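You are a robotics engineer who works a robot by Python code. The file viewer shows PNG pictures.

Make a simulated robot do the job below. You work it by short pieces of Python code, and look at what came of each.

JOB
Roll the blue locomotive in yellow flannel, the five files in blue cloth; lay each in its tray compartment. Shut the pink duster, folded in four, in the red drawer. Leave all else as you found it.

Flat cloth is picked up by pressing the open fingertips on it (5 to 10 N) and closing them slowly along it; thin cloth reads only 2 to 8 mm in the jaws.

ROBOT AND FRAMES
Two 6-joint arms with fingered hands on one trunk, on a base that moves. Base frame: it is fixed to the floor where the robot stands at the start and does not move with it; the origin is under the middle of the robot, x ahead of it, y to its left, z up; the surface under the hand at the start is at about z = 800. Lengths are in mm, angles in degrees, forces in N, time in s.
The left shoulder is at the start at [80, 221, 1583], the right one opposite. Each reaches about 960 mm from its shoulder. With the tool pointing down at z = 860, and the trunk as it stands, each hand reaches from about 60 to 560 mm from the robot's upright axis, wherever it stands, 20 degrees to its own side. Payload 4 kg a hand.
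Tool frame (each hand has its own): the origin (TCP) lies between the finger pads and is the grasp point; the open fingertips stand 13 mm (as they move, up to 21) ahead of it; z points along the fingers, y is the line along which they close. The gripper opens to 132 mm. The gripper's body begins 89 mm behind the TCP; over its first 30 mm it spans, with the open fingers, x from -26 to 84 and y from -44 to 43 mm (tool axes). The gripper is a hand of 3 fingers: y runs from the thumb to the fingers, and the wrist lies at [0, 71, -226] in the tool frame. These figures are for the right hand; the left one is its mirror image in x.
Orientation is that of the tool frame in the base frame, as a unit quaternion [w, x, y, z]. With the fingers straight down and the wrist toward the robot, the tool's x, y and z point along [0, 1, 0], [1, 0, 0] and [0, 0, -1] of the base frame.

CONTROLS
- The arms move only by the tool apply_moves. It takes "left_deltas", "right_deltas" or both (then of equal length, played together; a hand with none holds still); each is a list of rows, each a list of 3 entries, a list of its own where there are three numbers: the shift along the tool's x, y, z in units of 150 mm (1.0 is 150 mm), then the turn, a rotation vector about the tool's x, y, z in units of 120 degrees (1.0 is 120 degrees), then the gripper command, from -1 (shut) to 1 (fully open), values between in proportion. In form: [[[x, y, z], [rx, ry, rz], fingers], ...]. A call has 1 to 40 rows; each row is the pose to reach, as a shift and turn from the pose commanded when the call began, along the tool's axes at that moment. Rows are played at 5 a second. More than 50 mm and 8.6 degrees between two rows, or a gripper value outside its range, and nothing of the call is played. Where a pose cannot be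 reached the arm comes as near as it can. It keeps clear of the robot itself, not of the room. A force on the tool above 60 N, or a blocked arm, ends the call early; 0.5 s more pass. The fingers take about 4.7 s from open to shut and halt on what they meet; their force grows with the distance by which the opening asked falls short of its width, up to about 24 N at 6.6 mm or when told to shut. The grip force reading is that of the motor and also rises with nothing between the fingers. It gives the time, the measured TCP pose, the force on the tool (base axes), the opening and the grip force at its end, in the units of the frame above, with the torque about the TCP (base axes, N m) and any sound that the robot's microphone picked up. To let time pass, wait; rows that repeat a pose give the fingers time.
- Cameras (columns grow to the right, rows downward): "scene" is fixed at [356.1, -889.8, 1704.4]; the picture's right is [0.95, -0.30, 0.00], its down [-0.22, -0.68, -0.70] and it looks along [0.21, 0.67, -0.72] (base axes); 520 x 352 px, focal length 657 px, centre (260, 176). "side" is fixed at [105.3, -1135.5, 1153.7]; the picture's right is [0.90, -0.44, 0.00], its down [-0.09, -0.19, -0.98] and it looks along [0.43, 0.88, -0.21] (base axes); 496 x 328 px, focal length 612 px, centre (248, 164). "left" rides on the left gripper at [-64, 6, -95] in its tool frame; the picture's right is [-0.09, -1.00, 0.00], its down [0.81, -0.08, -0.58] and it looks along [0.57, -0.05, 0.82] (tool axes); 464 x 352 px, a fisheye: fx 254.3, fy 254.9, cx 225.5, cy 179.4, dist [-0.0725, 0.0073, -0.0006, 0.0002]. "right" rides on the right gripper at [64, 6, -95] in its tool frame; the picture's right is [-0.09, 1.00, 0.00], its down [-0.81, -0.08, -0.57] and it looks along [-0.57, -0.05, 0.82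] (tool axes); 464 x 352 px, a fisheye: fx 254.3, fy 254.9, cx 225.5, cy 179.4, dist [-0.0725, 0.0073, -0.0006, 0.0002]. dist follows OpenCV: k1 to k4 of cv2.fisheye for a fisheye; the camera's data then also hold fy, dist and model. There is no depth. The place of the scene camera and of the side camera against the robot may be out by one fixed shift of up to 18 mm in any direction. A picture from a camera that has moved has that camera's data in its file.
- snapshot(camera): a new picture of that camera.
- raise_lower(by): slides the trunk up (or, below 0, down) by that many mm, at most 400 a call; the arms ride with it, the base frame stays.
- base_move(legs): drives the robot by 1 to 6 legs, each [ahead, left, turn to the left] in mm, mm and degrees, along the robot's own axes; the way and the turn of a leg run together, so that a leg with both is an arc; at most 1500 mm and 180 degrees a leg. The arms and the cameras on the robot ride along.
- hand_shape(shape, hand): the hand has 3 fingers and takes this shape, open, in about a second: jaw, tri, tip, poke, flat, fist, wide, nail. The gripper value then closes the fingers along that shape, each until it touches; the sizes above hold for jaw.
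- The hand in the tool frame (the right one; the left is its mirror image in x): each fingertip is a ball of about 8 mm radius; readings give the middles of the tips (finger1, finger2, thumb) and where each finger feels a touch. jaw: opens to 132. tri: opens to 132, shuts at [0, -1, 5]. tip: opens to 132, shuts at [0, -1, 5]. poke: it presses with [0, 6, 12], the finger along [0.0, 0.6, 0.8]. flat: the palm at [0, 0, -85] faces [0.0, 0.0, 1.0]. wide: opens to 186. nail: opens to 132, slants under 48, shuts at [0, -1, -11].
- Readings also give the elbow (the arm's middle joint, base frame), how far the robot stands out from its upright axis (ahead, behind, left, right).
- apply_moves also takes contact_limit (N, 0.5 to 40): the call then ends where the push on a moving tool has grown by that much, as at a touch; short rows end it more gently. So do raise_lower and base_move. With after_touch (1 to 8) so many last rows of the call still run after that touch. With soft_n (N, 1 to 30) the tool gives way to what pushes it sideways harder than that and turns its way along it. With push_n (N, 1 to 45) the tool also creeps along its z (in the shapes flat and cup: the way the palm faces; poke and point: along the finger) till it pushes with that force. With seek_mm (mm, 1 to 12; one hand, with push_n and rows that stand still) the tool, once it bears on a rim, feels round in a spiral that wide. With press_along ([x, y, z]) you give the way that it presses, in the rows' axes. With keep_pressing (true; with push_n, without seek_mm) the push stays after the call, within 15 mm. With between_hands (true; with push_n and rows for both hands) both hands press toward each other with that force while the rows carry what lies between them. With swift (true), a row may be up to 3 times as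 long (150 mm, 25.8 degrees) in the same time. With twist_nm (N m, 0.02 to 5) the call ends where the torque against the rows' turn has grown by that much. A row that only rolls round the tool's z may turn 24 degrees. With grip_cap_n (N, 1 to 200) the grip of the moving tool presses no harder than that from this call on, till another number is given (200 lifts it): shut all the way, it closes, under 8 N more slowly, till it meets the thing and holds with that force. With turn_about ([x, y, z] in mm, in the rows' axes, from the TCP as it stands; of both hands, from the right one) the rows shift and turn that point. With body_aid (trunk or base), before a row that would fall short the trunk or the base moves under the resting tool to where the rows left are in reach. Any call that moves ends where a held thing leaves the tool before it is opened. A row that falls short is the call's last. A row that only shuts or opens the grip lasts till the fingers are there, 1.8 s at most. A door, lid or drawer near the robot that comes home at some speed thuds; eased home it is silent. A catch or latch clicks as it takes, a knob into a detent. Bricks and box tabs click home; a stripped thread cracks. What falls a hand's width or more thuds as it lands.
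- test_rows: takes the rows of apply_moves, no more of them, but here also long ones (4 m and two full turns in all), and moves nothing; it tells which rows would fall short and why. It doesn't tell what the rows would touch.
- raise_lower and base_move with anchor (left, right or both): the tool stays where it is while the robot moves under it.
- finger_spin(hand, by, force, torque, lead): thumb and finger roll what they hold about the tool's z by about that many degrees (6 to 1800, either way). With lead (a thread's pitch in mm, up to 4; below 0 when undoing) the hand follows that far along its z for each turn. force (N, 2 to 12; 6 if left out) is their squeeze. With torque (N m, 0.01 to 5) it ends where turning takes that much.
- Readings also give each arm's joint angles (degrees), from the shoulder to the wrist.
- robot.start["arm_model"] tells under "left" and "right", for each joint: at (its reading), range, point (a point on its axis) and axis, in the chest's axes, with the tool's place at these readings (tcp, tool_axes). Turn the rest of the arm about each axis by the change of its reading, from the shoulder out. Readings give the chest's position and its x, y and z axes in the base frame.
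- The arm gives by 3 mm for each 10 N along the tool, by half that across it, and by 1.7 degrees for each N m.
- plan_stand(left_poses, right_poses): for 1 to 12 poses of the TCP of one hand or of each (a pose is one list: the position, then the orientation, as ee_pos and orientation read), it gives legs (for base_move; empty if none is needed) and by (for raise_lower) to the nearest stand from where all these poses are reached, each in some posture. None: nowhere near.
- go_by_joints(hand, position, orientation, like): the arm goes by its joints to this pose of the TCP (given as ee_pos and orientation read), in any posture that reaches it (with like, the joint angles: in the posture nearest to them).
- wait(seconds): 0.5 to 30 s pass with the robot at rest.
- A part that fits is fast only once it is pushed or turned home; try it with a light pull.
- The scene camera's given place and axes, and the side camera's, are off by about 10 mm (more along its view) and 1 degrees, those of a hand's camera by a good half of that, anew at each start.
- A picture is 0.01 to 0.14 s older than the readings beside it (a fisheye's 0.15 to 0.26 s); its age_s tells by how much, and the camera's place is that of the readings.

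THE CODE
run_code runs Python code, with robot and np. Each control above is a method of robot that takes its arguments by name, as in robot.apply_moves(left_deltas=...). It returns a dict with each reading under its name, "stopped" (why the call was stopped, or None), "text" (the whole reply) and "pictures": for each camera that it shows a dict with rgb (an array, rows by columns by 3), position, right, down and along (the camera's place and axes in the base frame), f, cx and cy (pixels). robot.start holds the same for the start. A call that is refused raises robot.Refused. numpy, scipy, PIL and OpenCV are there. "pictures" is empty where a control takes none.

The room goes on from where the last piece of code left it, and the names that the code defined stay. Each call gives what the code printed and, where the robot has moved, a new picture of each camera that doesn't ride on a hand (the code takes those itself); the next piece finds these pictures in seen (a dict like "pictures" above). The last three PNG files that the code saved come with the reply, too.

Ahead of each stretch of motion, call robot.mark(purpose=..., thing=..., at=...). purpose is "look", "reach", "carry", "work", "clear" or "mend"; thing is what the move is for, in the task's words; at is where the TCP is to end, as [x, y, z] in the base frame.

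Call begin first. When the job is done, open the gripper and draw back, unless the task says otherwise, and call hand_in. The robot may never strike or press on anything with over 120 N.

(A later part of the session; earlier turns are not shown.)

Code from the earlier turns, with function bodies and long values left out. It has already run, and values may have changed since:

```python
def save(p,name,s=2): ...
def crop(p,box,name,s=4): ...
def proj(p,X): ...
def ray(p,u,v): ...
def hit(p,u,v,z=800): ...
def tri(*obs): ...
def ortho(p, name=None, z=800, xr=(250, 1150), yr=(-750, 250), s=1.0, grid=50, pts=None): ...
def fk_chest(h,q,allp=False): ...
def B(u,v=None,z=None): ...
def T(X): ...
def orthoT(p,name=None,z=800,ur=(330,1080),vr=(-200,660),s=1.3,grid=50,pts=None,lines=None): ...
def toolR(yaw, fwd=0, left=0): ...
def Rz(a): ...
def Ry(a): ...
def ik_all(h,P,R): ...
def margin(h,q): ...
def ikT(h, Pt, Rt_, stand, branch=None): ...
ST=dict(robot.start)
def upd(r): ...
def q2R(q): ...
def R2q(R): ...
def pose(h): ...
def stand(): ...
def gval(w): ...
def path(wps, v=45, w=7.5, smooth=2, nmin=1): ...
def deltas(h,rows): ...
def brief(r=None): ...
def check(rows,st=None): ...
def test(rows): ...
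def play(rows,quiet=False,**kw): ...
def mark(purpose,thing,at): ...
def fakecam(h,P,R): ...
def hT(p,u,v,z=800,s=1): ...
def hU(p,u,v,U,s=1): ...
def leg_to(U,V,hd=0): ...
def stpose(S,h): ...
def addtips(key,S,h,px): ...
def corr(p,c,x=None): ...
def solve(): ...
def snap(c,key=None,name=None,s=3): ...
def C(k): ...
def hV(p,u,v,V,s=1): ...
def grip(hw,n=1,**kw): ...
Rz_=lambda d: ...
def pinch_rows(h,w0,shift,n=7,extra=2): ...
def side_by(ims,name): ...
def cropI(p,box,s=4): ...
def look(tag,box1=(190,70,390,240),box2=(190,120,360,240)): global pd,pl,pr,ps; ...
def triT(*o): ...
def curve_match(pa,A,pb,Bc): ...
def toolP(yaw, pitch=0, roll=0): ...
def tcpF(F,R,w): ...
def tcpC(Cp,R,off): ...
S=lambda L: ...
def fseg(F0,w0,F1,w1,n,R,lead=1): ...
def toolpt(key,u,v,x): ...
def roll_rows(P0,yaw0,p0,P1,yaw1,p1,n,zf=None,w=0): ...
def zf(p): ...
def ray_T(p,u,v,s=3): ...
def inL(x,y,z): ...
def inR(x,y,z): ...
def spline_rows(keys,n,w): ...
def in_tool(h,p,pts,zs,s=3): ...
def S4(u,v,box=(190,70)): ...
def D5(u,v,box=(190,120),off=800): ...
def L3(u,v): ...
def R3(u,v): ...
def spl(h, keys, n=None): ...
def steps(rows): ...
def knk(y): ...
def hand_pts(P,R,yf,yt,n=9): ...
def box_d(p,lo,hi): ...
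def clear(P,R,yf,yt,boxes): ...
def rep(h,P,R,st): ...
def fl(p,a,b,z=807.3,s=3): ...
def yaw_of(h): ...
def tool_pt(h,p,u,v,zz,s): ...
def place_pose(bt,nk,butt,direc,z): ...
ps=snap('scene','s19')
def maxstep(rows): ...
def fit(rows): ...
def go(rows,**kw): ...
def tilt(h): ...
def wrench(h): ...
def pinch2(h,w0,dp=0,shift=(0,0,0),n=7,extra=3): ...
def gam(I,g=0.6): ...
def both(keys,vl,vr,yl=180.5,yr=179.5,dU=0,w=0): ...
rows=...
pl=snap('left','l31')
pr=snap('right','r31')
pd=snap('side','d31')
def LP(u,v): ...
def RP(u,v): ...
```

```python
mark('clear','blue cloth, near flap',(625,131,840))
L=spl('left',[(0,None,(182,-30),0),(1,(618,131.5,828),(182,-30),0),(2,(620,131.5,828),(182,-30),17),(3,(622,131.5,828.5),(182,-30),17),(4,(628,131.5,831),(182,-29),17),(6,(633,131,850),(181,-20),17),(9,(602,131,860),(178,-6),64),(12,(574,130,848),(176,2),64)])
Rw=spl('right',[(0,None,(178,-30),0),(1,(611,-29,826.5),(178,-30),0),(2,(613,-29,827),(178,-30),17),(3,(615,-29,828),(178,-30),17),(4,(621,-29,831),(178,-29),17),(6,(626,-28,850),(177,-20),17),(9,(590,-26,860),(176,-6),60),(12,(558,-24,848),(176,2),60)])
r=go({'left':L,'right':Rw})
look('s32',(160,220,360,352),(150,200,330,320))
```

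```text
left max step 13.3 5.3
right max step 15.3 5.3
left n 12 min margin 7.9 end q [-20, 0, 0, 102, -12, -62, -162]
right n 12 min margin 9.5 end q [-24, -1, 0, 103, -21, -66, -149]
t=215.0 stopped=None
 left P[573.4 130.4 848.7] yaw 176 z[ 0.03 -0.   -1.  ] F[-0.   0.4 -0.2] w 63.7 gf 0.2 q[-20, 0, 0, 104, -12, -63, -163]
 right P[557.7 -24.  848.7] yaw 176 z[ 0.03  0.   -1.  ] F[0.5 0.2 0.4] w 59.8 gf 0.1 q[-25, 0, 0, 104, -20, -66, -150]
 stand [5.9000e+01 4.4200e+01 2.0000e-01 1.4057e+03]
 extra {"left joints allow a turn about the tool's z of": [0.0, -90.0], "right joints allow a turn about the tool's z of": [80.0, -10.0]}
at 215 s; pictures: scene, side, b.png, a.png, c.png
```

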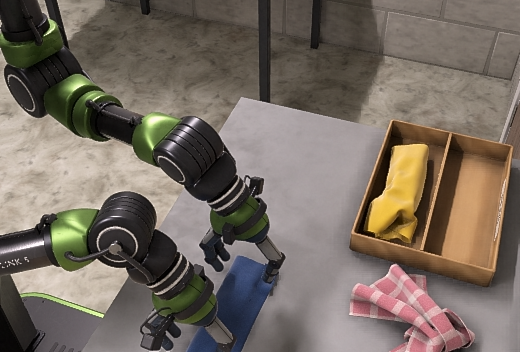

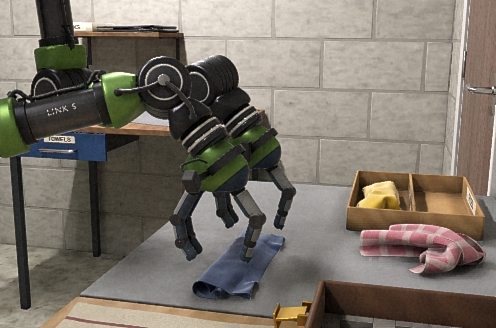

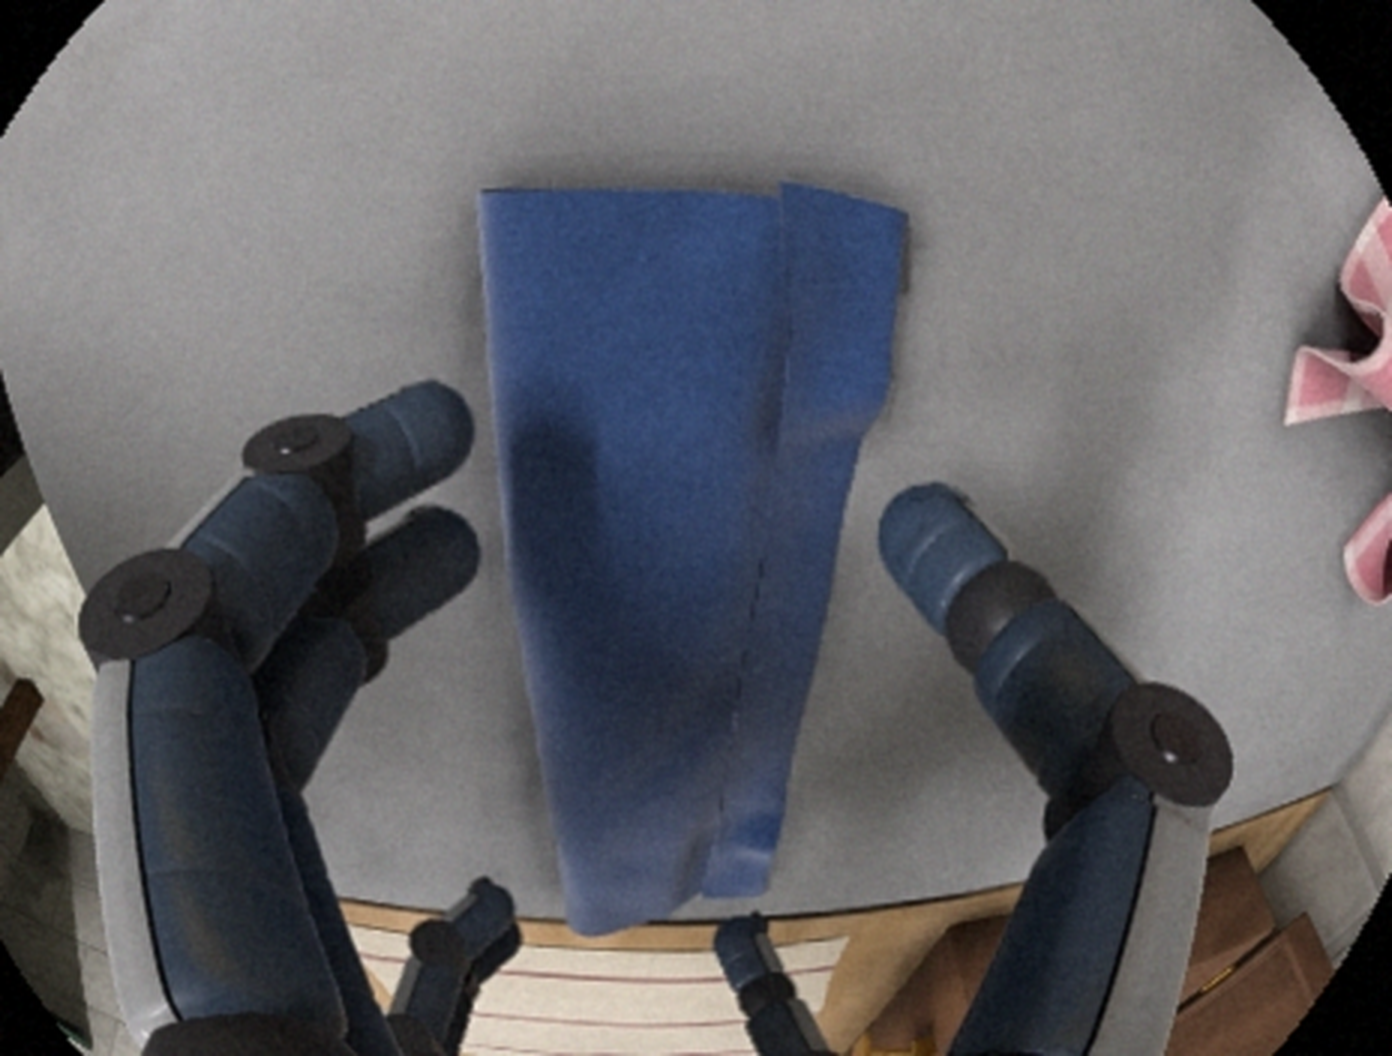

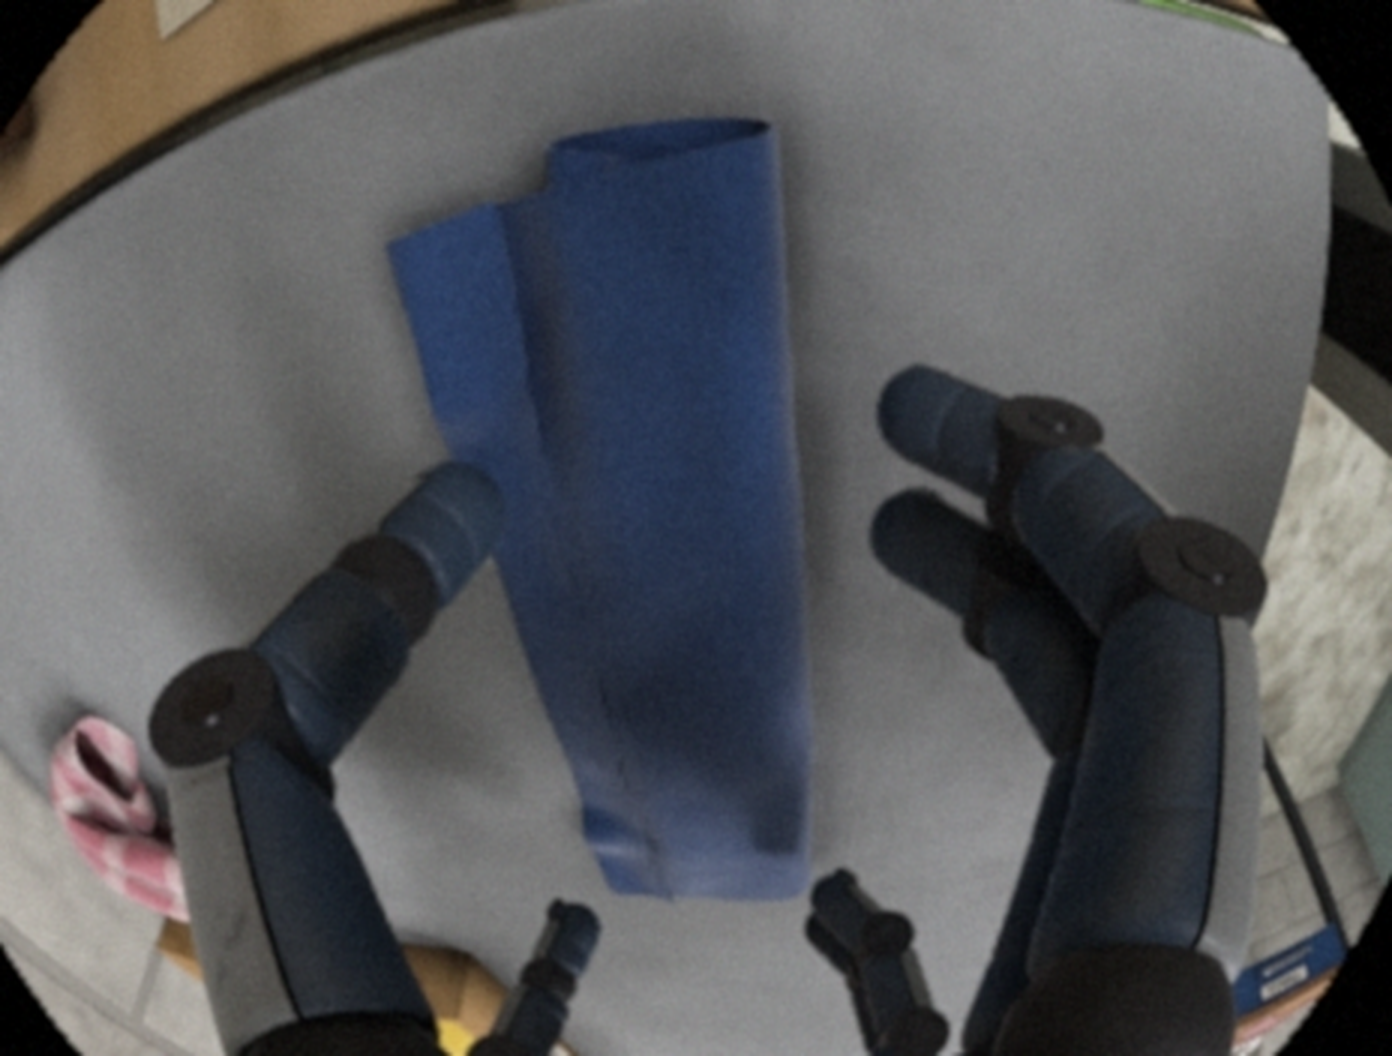

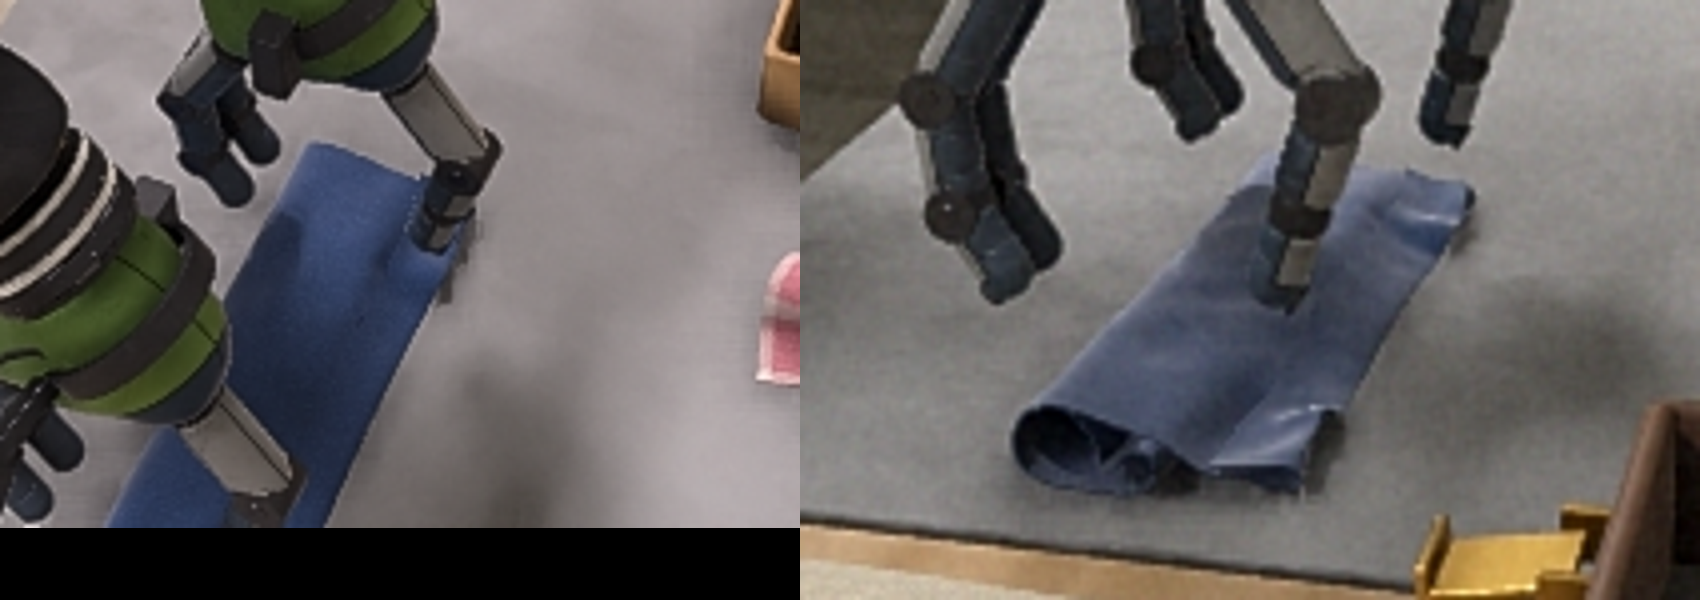

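```python
print('near L',[hT(pl,u,v,811,3).tolist() for u,v in [(480,195),(490,350),(503,480),(525,670),(568,915)]])
print('near R',[hT(pr,u,v,811,3).tolist() for u,v in [(775,125),(785,280),(797,430),(808,680),(808,880)]])
print('tail L',[hT(pl,u,v,803,3).tolist() for u,v in [(908,215),(888,390),(858,445),(820,660),(770,885)]])
print('hem edge L',[hT(pl,u,v,806,3).tolist() for u,v in [(782,185),(783,420),(760,580),(718,850)]])
print('tail R',[hT(pr,u,v,803,3).tolist() for u,v in [(388,245),(437,425),(530,670),(610,890)]],'far fold R',hT(pr,550,150,806,3),hT(pr,548,185,806,3))
side_by([gam(orthoT(pl,None,z=808,ur=(500,660),vr=(-100,200),s=4,grid=20)),],'a.png'); gam(orthoT(pr,None,z=808,ur=(500,660),vr=(-100,200),s=4,grid=20)).save('b.png')
gam(orthoT(ps,None,z=808,ur=(500,660),vr=(-100,200),s=4,grid=20)).save('c.png')
```

```text
near L [[540.8, 175.0, 811.0], [540.6, 144.9, 811.0], [540.5, 116.4, 811.0], [539.1, 61.7, 811.0], [536.3, -80.2, 811.0]]
near R [[535.0, -76.6, 811.0], [536.9, -46.9, 811.0], [537.7, -15.3, 811.0], [539.5, 56.4, 811.0], [542.4, 166.8, 811.0]]
tail L [[619.1, 171.4, 803.0], [619.5, 133.6, 803.0], [614.7, 120.4, 803.0], [614.6, 56.6, 803.0], [615.3, -70.0, 803.0]]
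hem edge L [[593.8, 175.5, 806.0], [597.2, 127.4, 806.0], [595.7, 86.3, 806.0], [592.7, -34.7, 806.0]]
tail R [[613.8, -66.9, 803.0], [614.9, -24.2, 803.0], [614.2, 51.8, 803.0], [621.2, 180.8, 803.0]] far fold R [575.7 -78.1 806. ] [577.5 -71.3 806. ]
at 215 s; pictures: a.png, b.png, c.png
```

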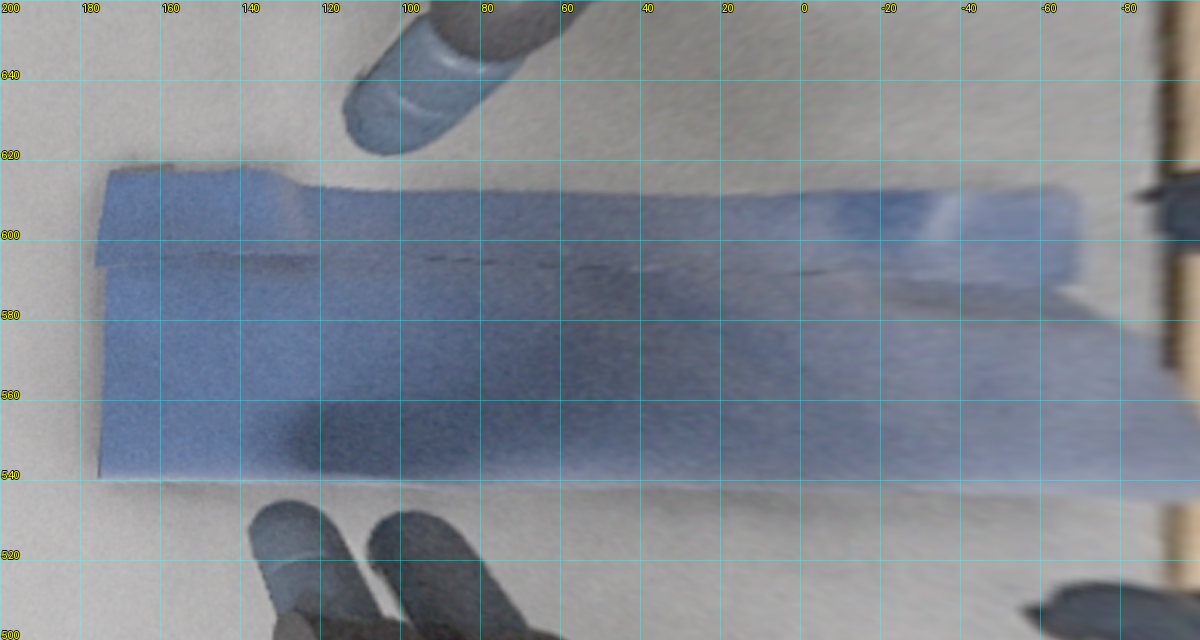

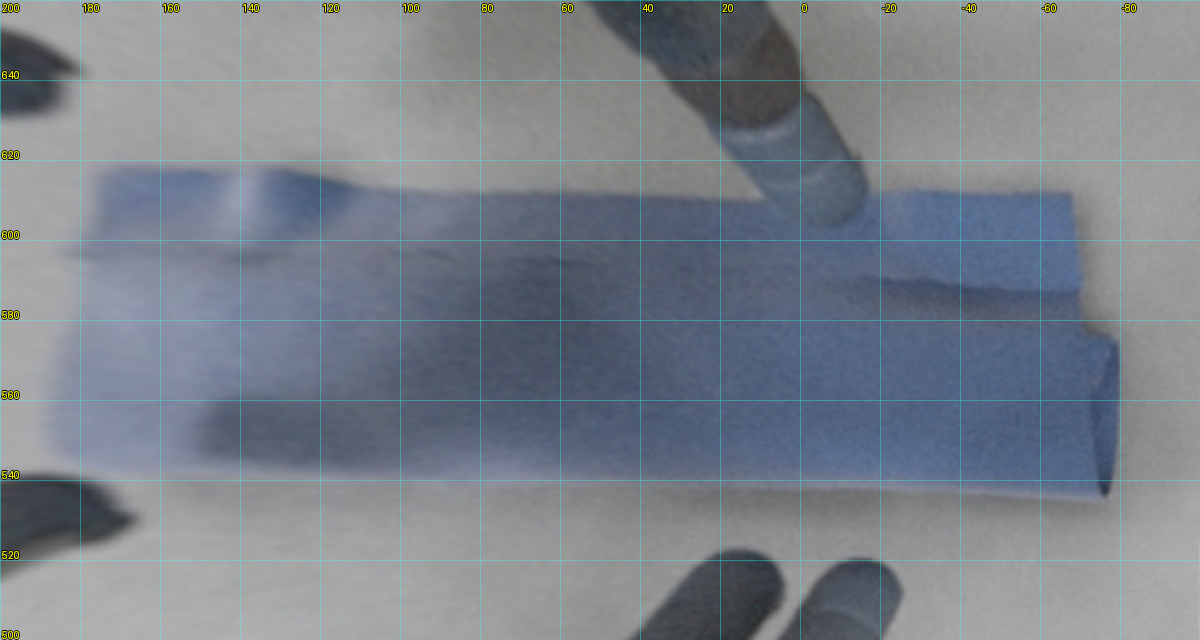

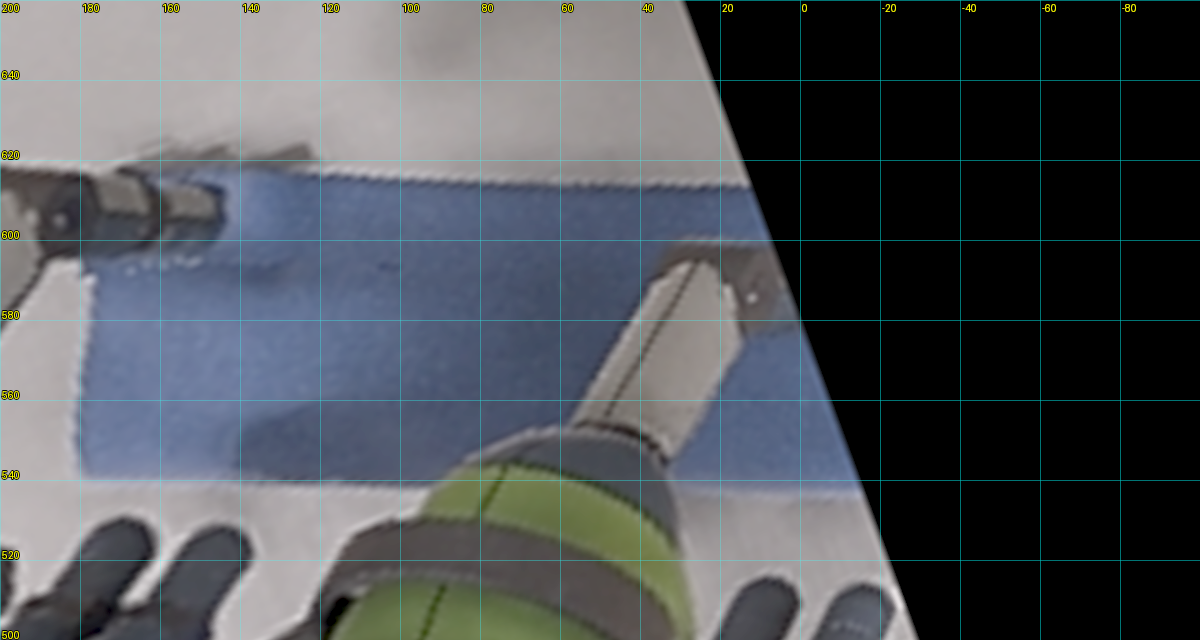

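```python
GL=np.array([566.5,127,816.3]); GR=np.array([558.5,-22,816.3])
mark('reach','files rolled in blue cloth',GL)
L=spl('left',[(0,None,(176,2),64),(2,GL+[0.5,0,16],(178,2),64),(4,GL+[0,0,1],(179,2),64),(5,GL,(179,2),64),(6,GL,(179,2),0)],13)
Rw=spl('right',[(0,None,(176,2),60),(2,GR+[0,0,16],(178,2),60),(4,GR+[0,0,1],(179,2),60),(5,GR,(179,2),60),(6,GR,(179,2),0)],13)
r=go({'left':L,'right':Rw},grip_cap_n=11)
for h in ('left','right'): print(h,ST[h+'_fingertips'],ST[h+'_gripper_width'],ST[h+'_finger_force'])
look('s33',(160,220,360,352),(150,200,330,320))
```

```text
left max step 9.7 1.5
right max step 9.1 1.0
left n 13 min margin 11.9 end q [-21, 0, 0, 98, -16, -58, -156]
right n 13 min margin 21.1 end q [-24, -1, 0, 98, -19, -60, -151]
t=220.3 stopped=None
 left P[567.2 127.2 821. ] yaw 179 z[ 0.04 -0.   -1.  ] F[-0.2  0.4  7.9] w 19.8 gf 5.4 q[-21, -1, 0, 100, -16, -59, -156]
 right P[559.8 -21.1 821.1] yaw 179 z[ 0.04  0.   -1.  ] F[ 1.  -0.5  9.9] w 19.8 gf 5.2 q[-25, 0, 0, 99, -19, -61, -151]
 stand [5.7100e+01 4.4200e+01 2.0000e-01 1.4058e+03]
 extra {'left_mean force': [-0.2, 0.39, 8.29], 'left_touch': [[-11.2, 7.8, 7.9], None, [0.1, -10.9, 8.6]], 'right_mean force': [0.29, -0.83, 9.53], 'right_touch': [[11.2, 7.3, 9.4], [-12.1, 7.7, 7.0], [0.1, -14.7, 9.5]], "left joints allow a turn about the tool's z of": [10.0, -100.0], "right joints allow a turn about the tool's z of": [90.0, -10.0]}
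left [[-11.8, 13.9, 5.1], [12.1, 16.1, 4.3], [0.1, -16.9, 2.9]] 19.8 5.4
right [[12.0, 13.7, 5.1], [-12.2, 14.3, 4.6], [-0.5, -20.2, 3.6]] 19.8 5.2
at 222 s; pictures: scene, side, b.png, a.png, c.png
```

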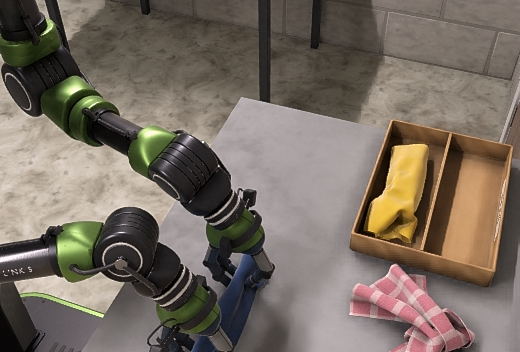

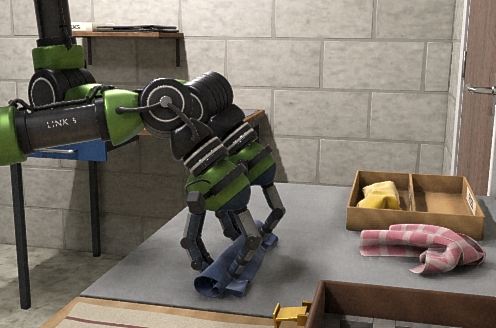

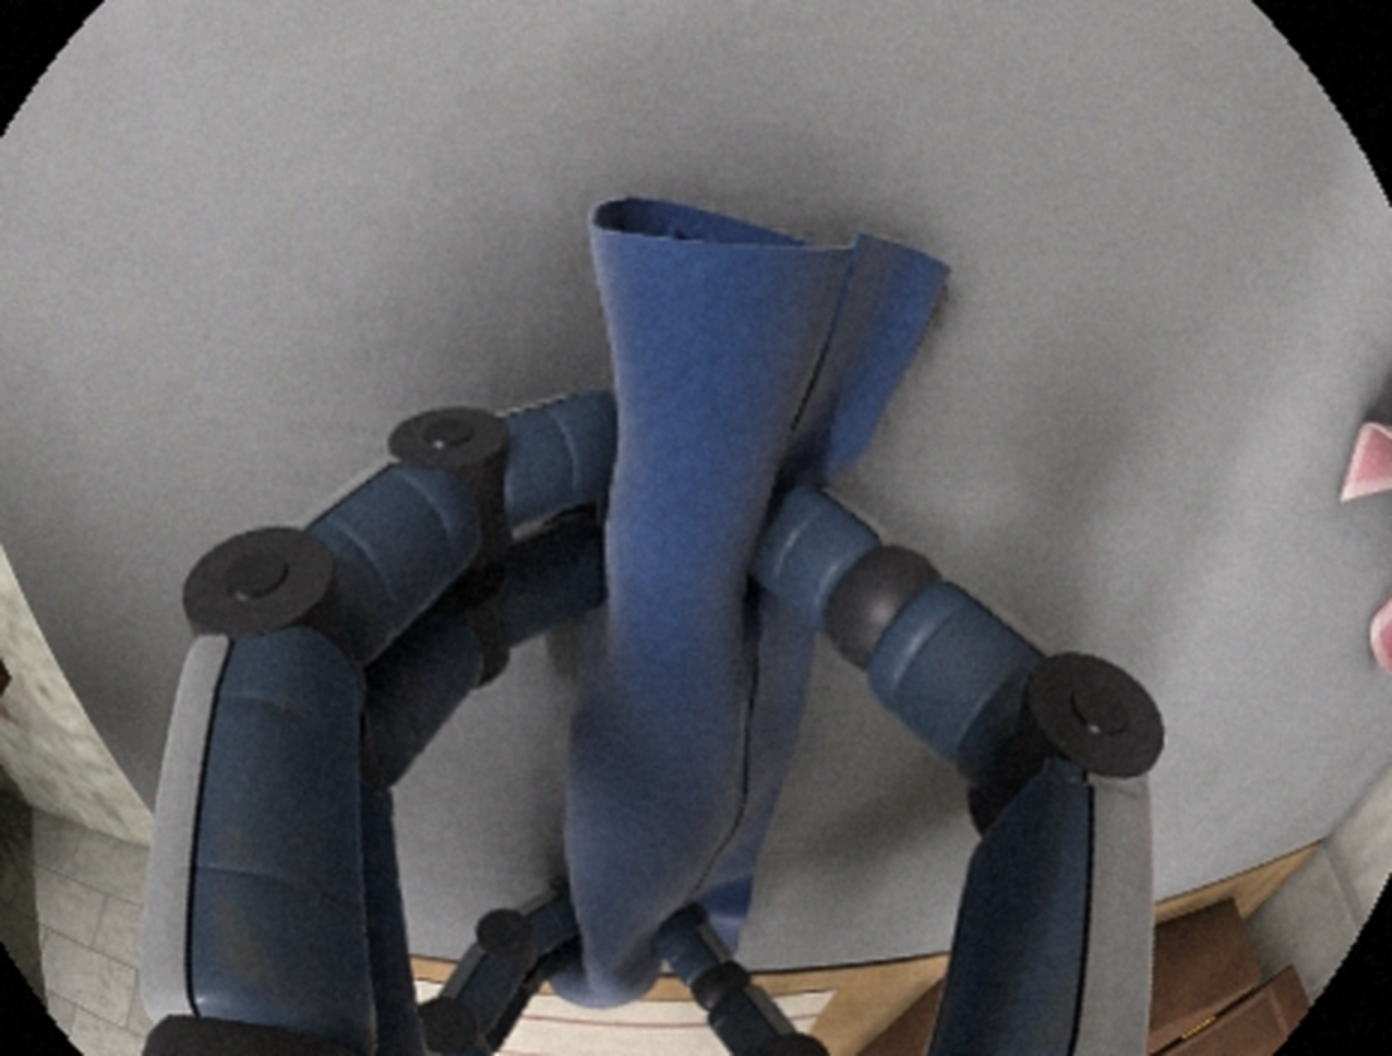

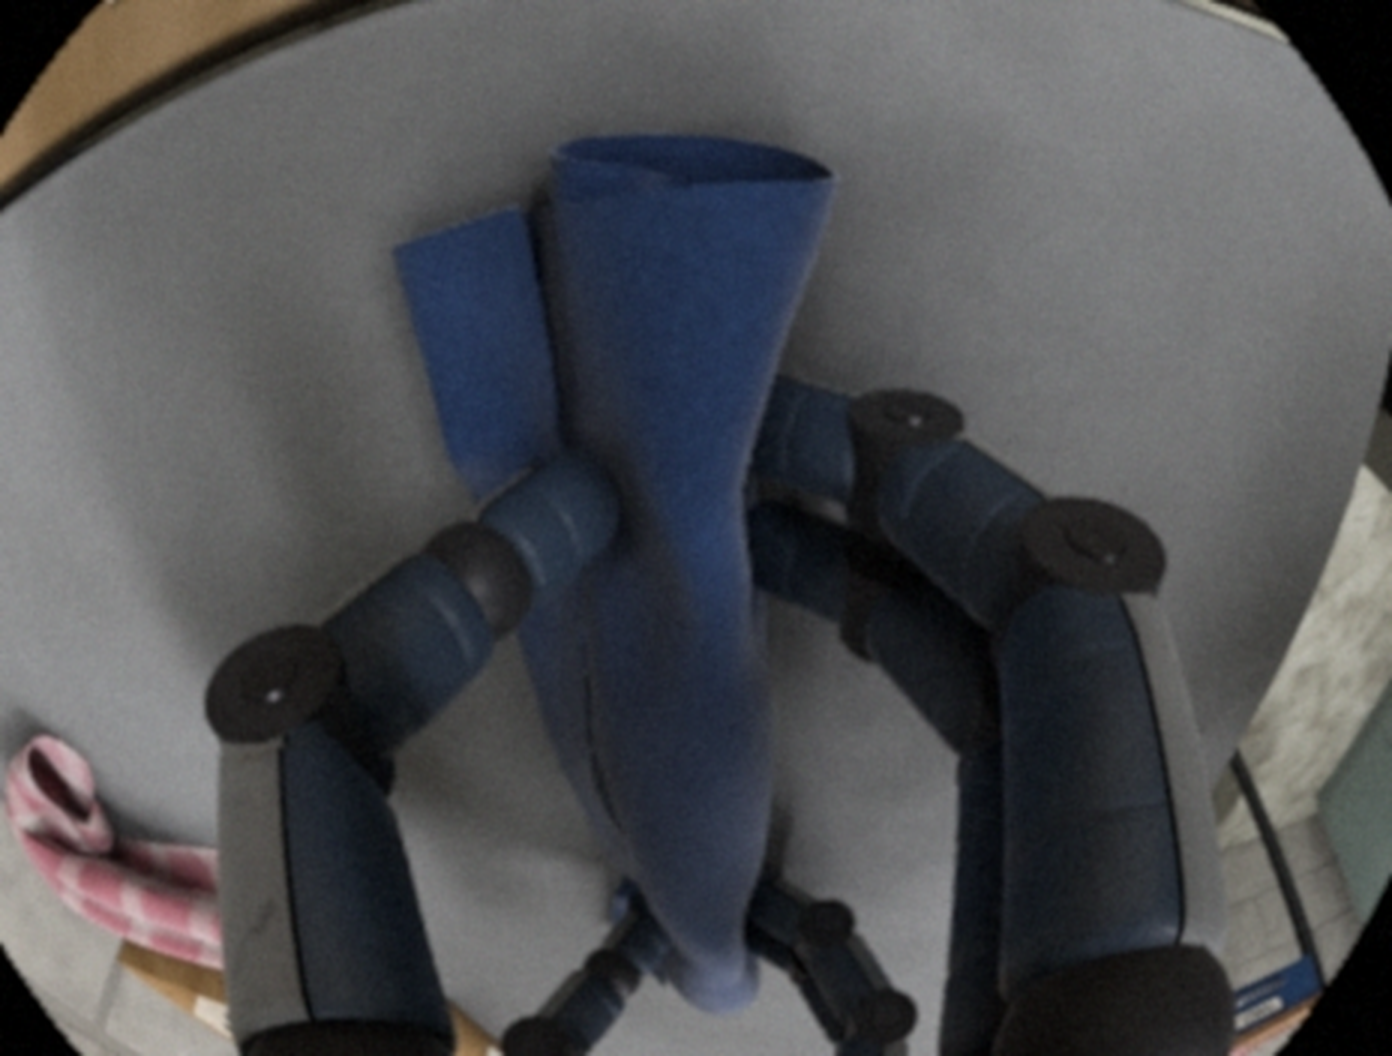

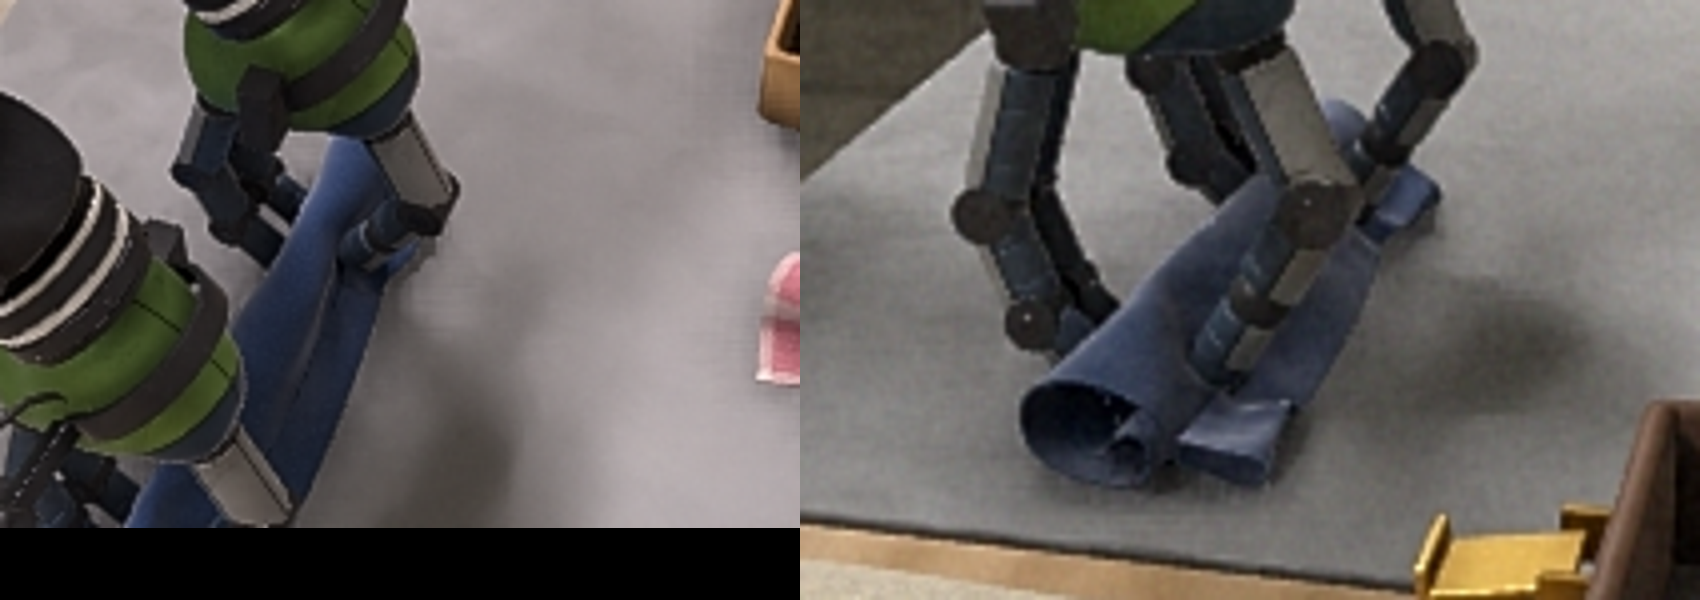

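```python
mark('carry','files rolled in blue cloth',(887,490,832))
rows={h:[(pose(h)[0]+np.array([0,0,d]),pose(h)[1],0) for d in (3,6,10,16,24,32)] for h in ('left','right')}
r=go(rows)
for h in ('left','right'): print(h,ST[h+'_fingertips'],ST[h+'_gripper_width'],ST[h+'_finger_force'])
look('s34',(160,220,360,352),(150,200,330,320))
```

```text
left max step 8.0 0.0
right max step 8.0 0.0
left n 6 min margin 13.9 end q [-21, 0, 0, 103, -15, -64, -158]
right n 6 min margin 19.1 end q [-24, 0, 0, 103, -18, -65, -153]
t=223.6 stopped=stopped in row 6 (right hand): the held thing left the tool; the commanded pose is now the measured one
 left P[566.6 127.2 849.2] yaw 179 z[ 0.03  0.   -1.  ] F[-0.4 -0.  -1.2] w 15.4 gf 11.4 q[-21, -1, 0, 104, -15, -64, -158]
 right P[558.8 -21.8 848.9] yaw 179 z[ 0.03  0.   -1.  ] F[-0.2 -0.8  0.2] w 6.4 gf 0.2 q[-25, 0, 0, 104, -18, -66, -152]
 stand [5.9100e+01 4.4300e+01 2.0000e-01 1.4057e+03]
 extra {"left joints allow a turn about the tool's z of": [10.0, -90.0], "right joints allow a turn about the tool's z of": [90.0, -10.0], 'stopped in row 6 (right hand)': 'the held thing left the tool; the commanded pose is now the measured one'}
left [[-13.0, 11.3, 3.7], [11.8, 13.0, 4.0], [-0.7, -13.9, 1.6]] 15.4 11.4
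right [[12.0, 6.4, 4.5], [-12.3, 4.2, 2.7], [-0.2, -10.3, 2.0]] 6.4 0.2
at 224 s; pictures: scene, side, b.png, a.png, c.png
```

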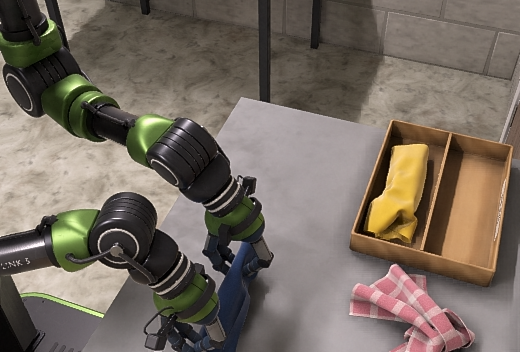

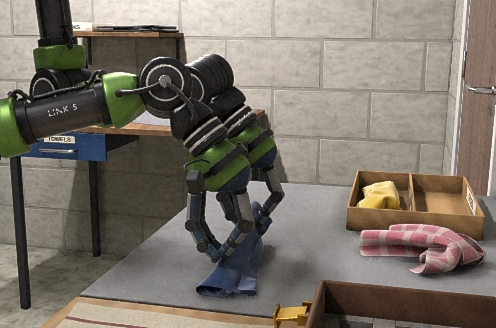

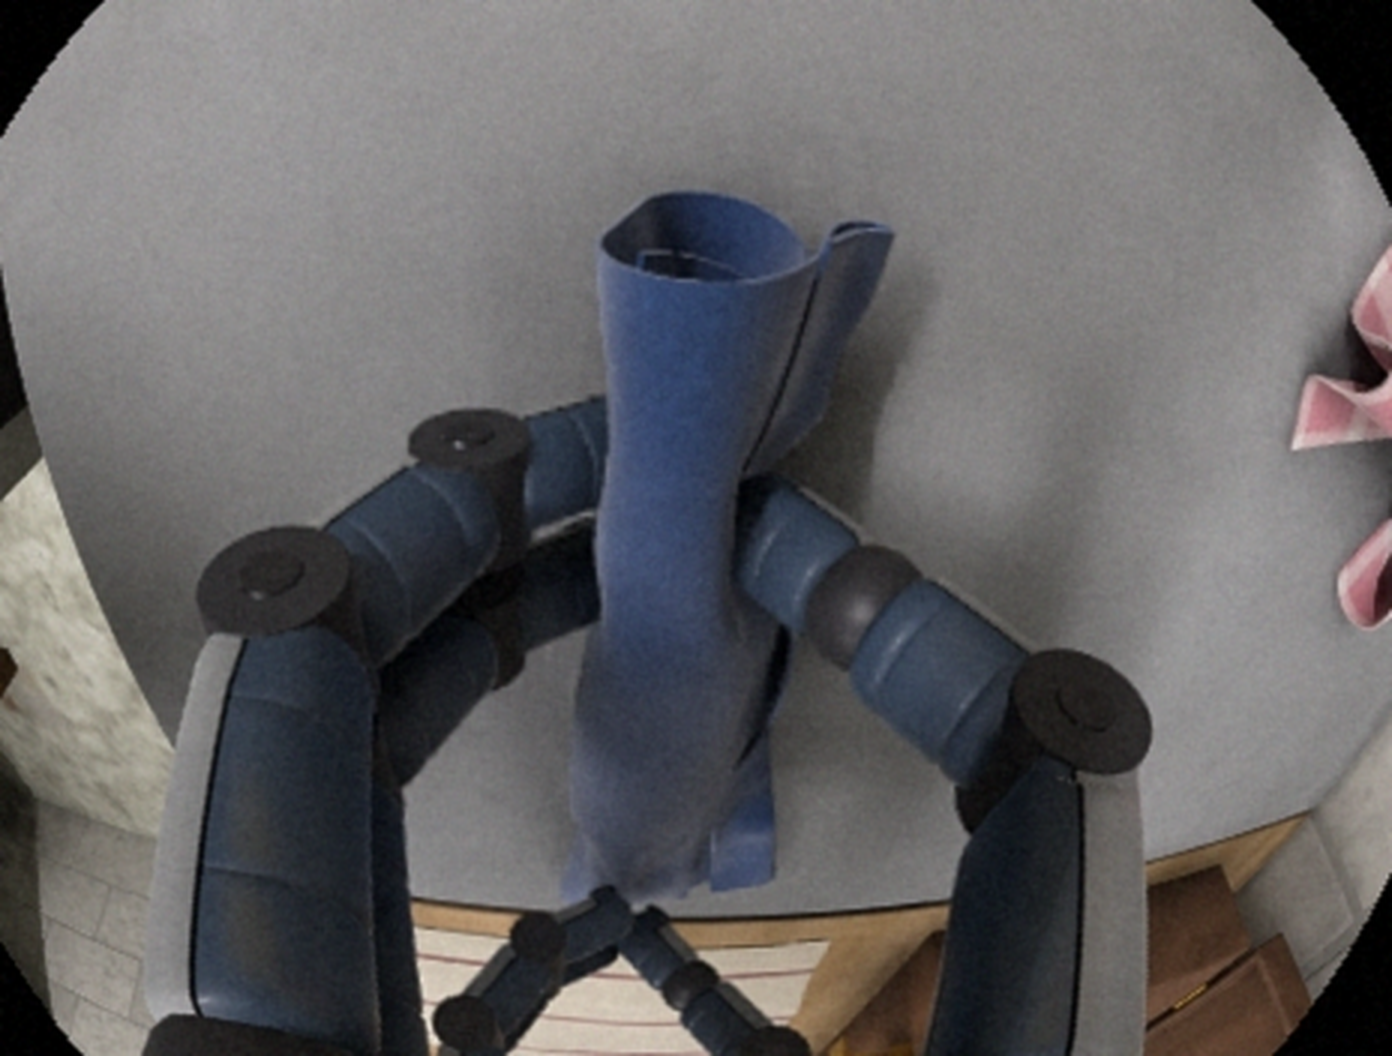

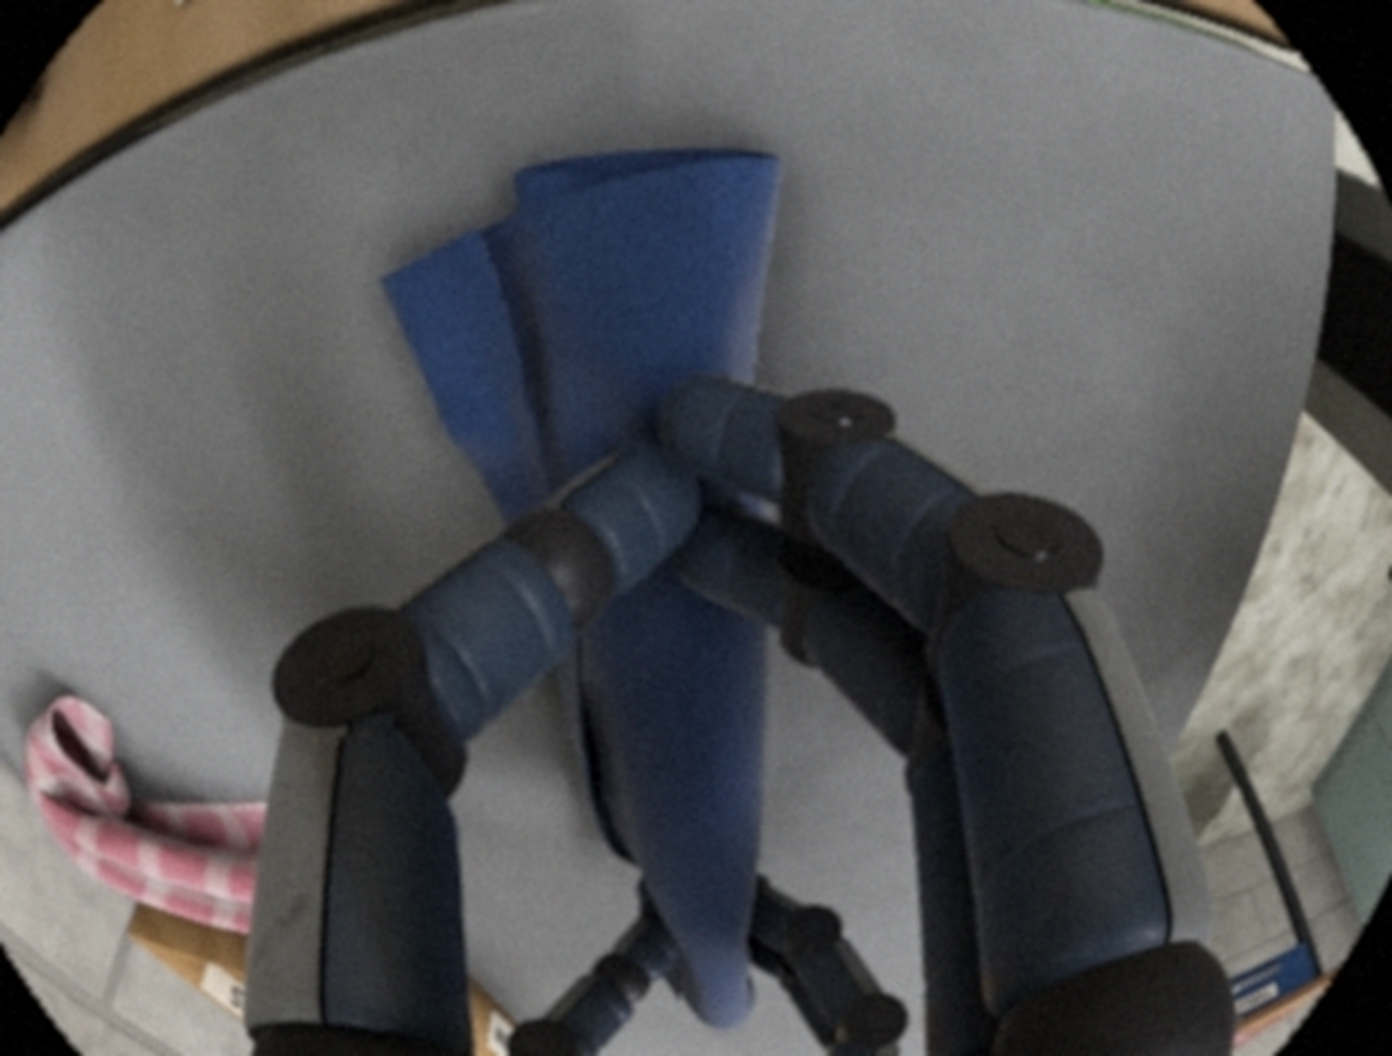

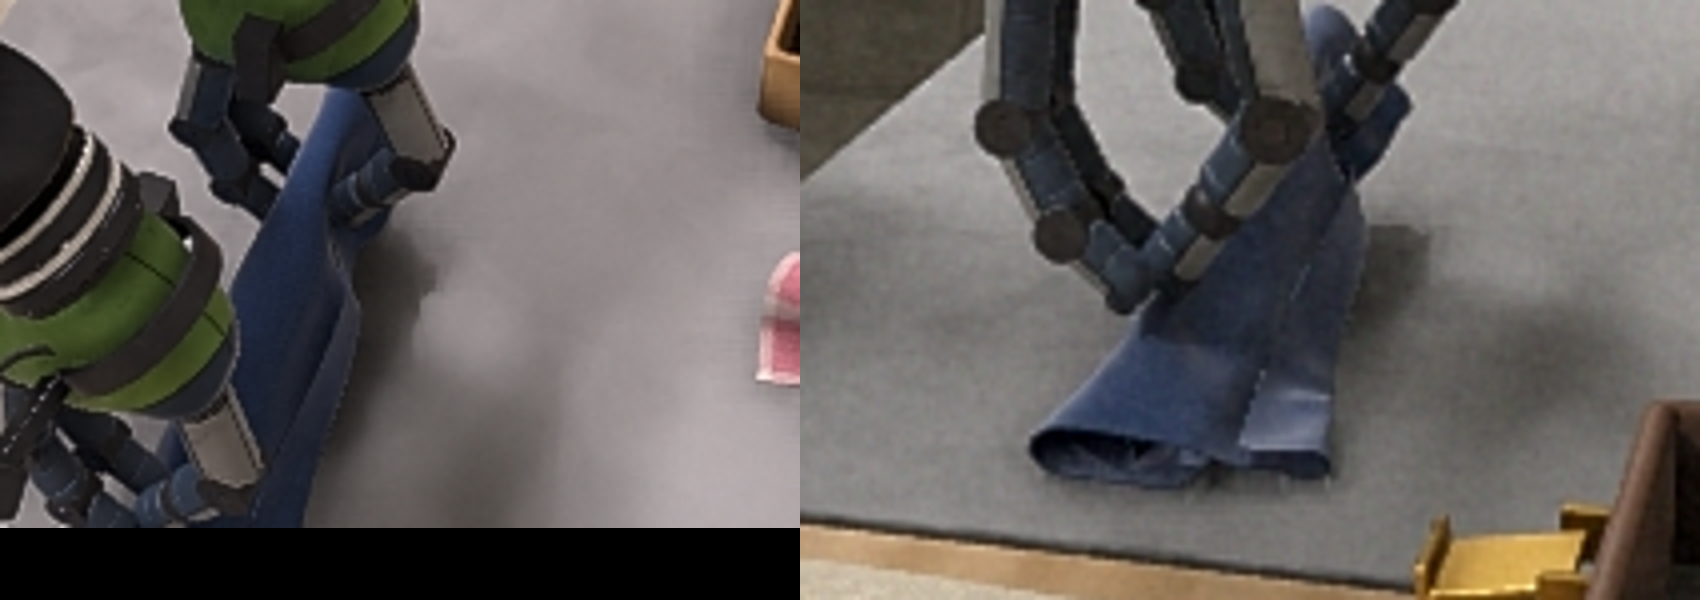

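```python
print('near',[hT(pr,u,v,z,3).tolist() for u,v,z in [(778,160,808),(765,270,809),(755,380,812),(765,640,820),(760,800,830)]])
print('far',[hT(pr,u,v,z,3).tolist() for u,v,z in [(516,180,806),(525,330,804),(548,450,806),(583,660,815)]])
print('tail',[hT(pr,u,v,803,3).tolist() for u,v in [(383,278),(445,435),(505,520)]])
print('outline match');
for u,v in [(765,660),(762,760)]:
    print([hT(pr,u,v,z,3).tolist() for z in (810,820,830)])
for u,v in [(580,850),(572,780),(578,680)]:
    print([hT(pl,u,v,z,3).tolist() for z in (810,820,830)])
gam(cropI(pd,(185,195,295,305),9)).save('b.png')
```

```text
near [[537.9, -68.7, 808.0], [542.1, -47.6, 809.0], [545.8, -26.4, 812.0], [547.3, 33.3, 820.0], [550.6, 82.7, 830.0]]
far [[586.1, -70.6, 806.0], [590.4, -39.1, 804.0], [590.4, -12.2, 806.0], [591.6, 41.0, 815.0]]
tail [[619.0, -55.7, 803.0], [614.1, -17.2, 803.0], [605.4, 6.5, 803.0]]
outline match
[[547.4, 49.6, 810.0], [547.5, 39.7, 820.0], [547.7, 29.9, 830.0]]
[[549.5, 90.8, 810.0], [549.5, 77.9, 820.0], [549.6, 65.0, 830.0]]
[[548.1, -33.4, 810.0], [549.0, -16.3, 820.0], [550.0, 0.7, 830.0]]
[[546.7, 8.5, 810.0], [547.8, 22.4, 820.0], [548.9, 36.3, 830.0]]
[[549.4, 52.3, 810.0], [550.3, 62.9, 820.0], [551.1, 73.5, 830.0]]
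at 224 s; pictures: b.png
```

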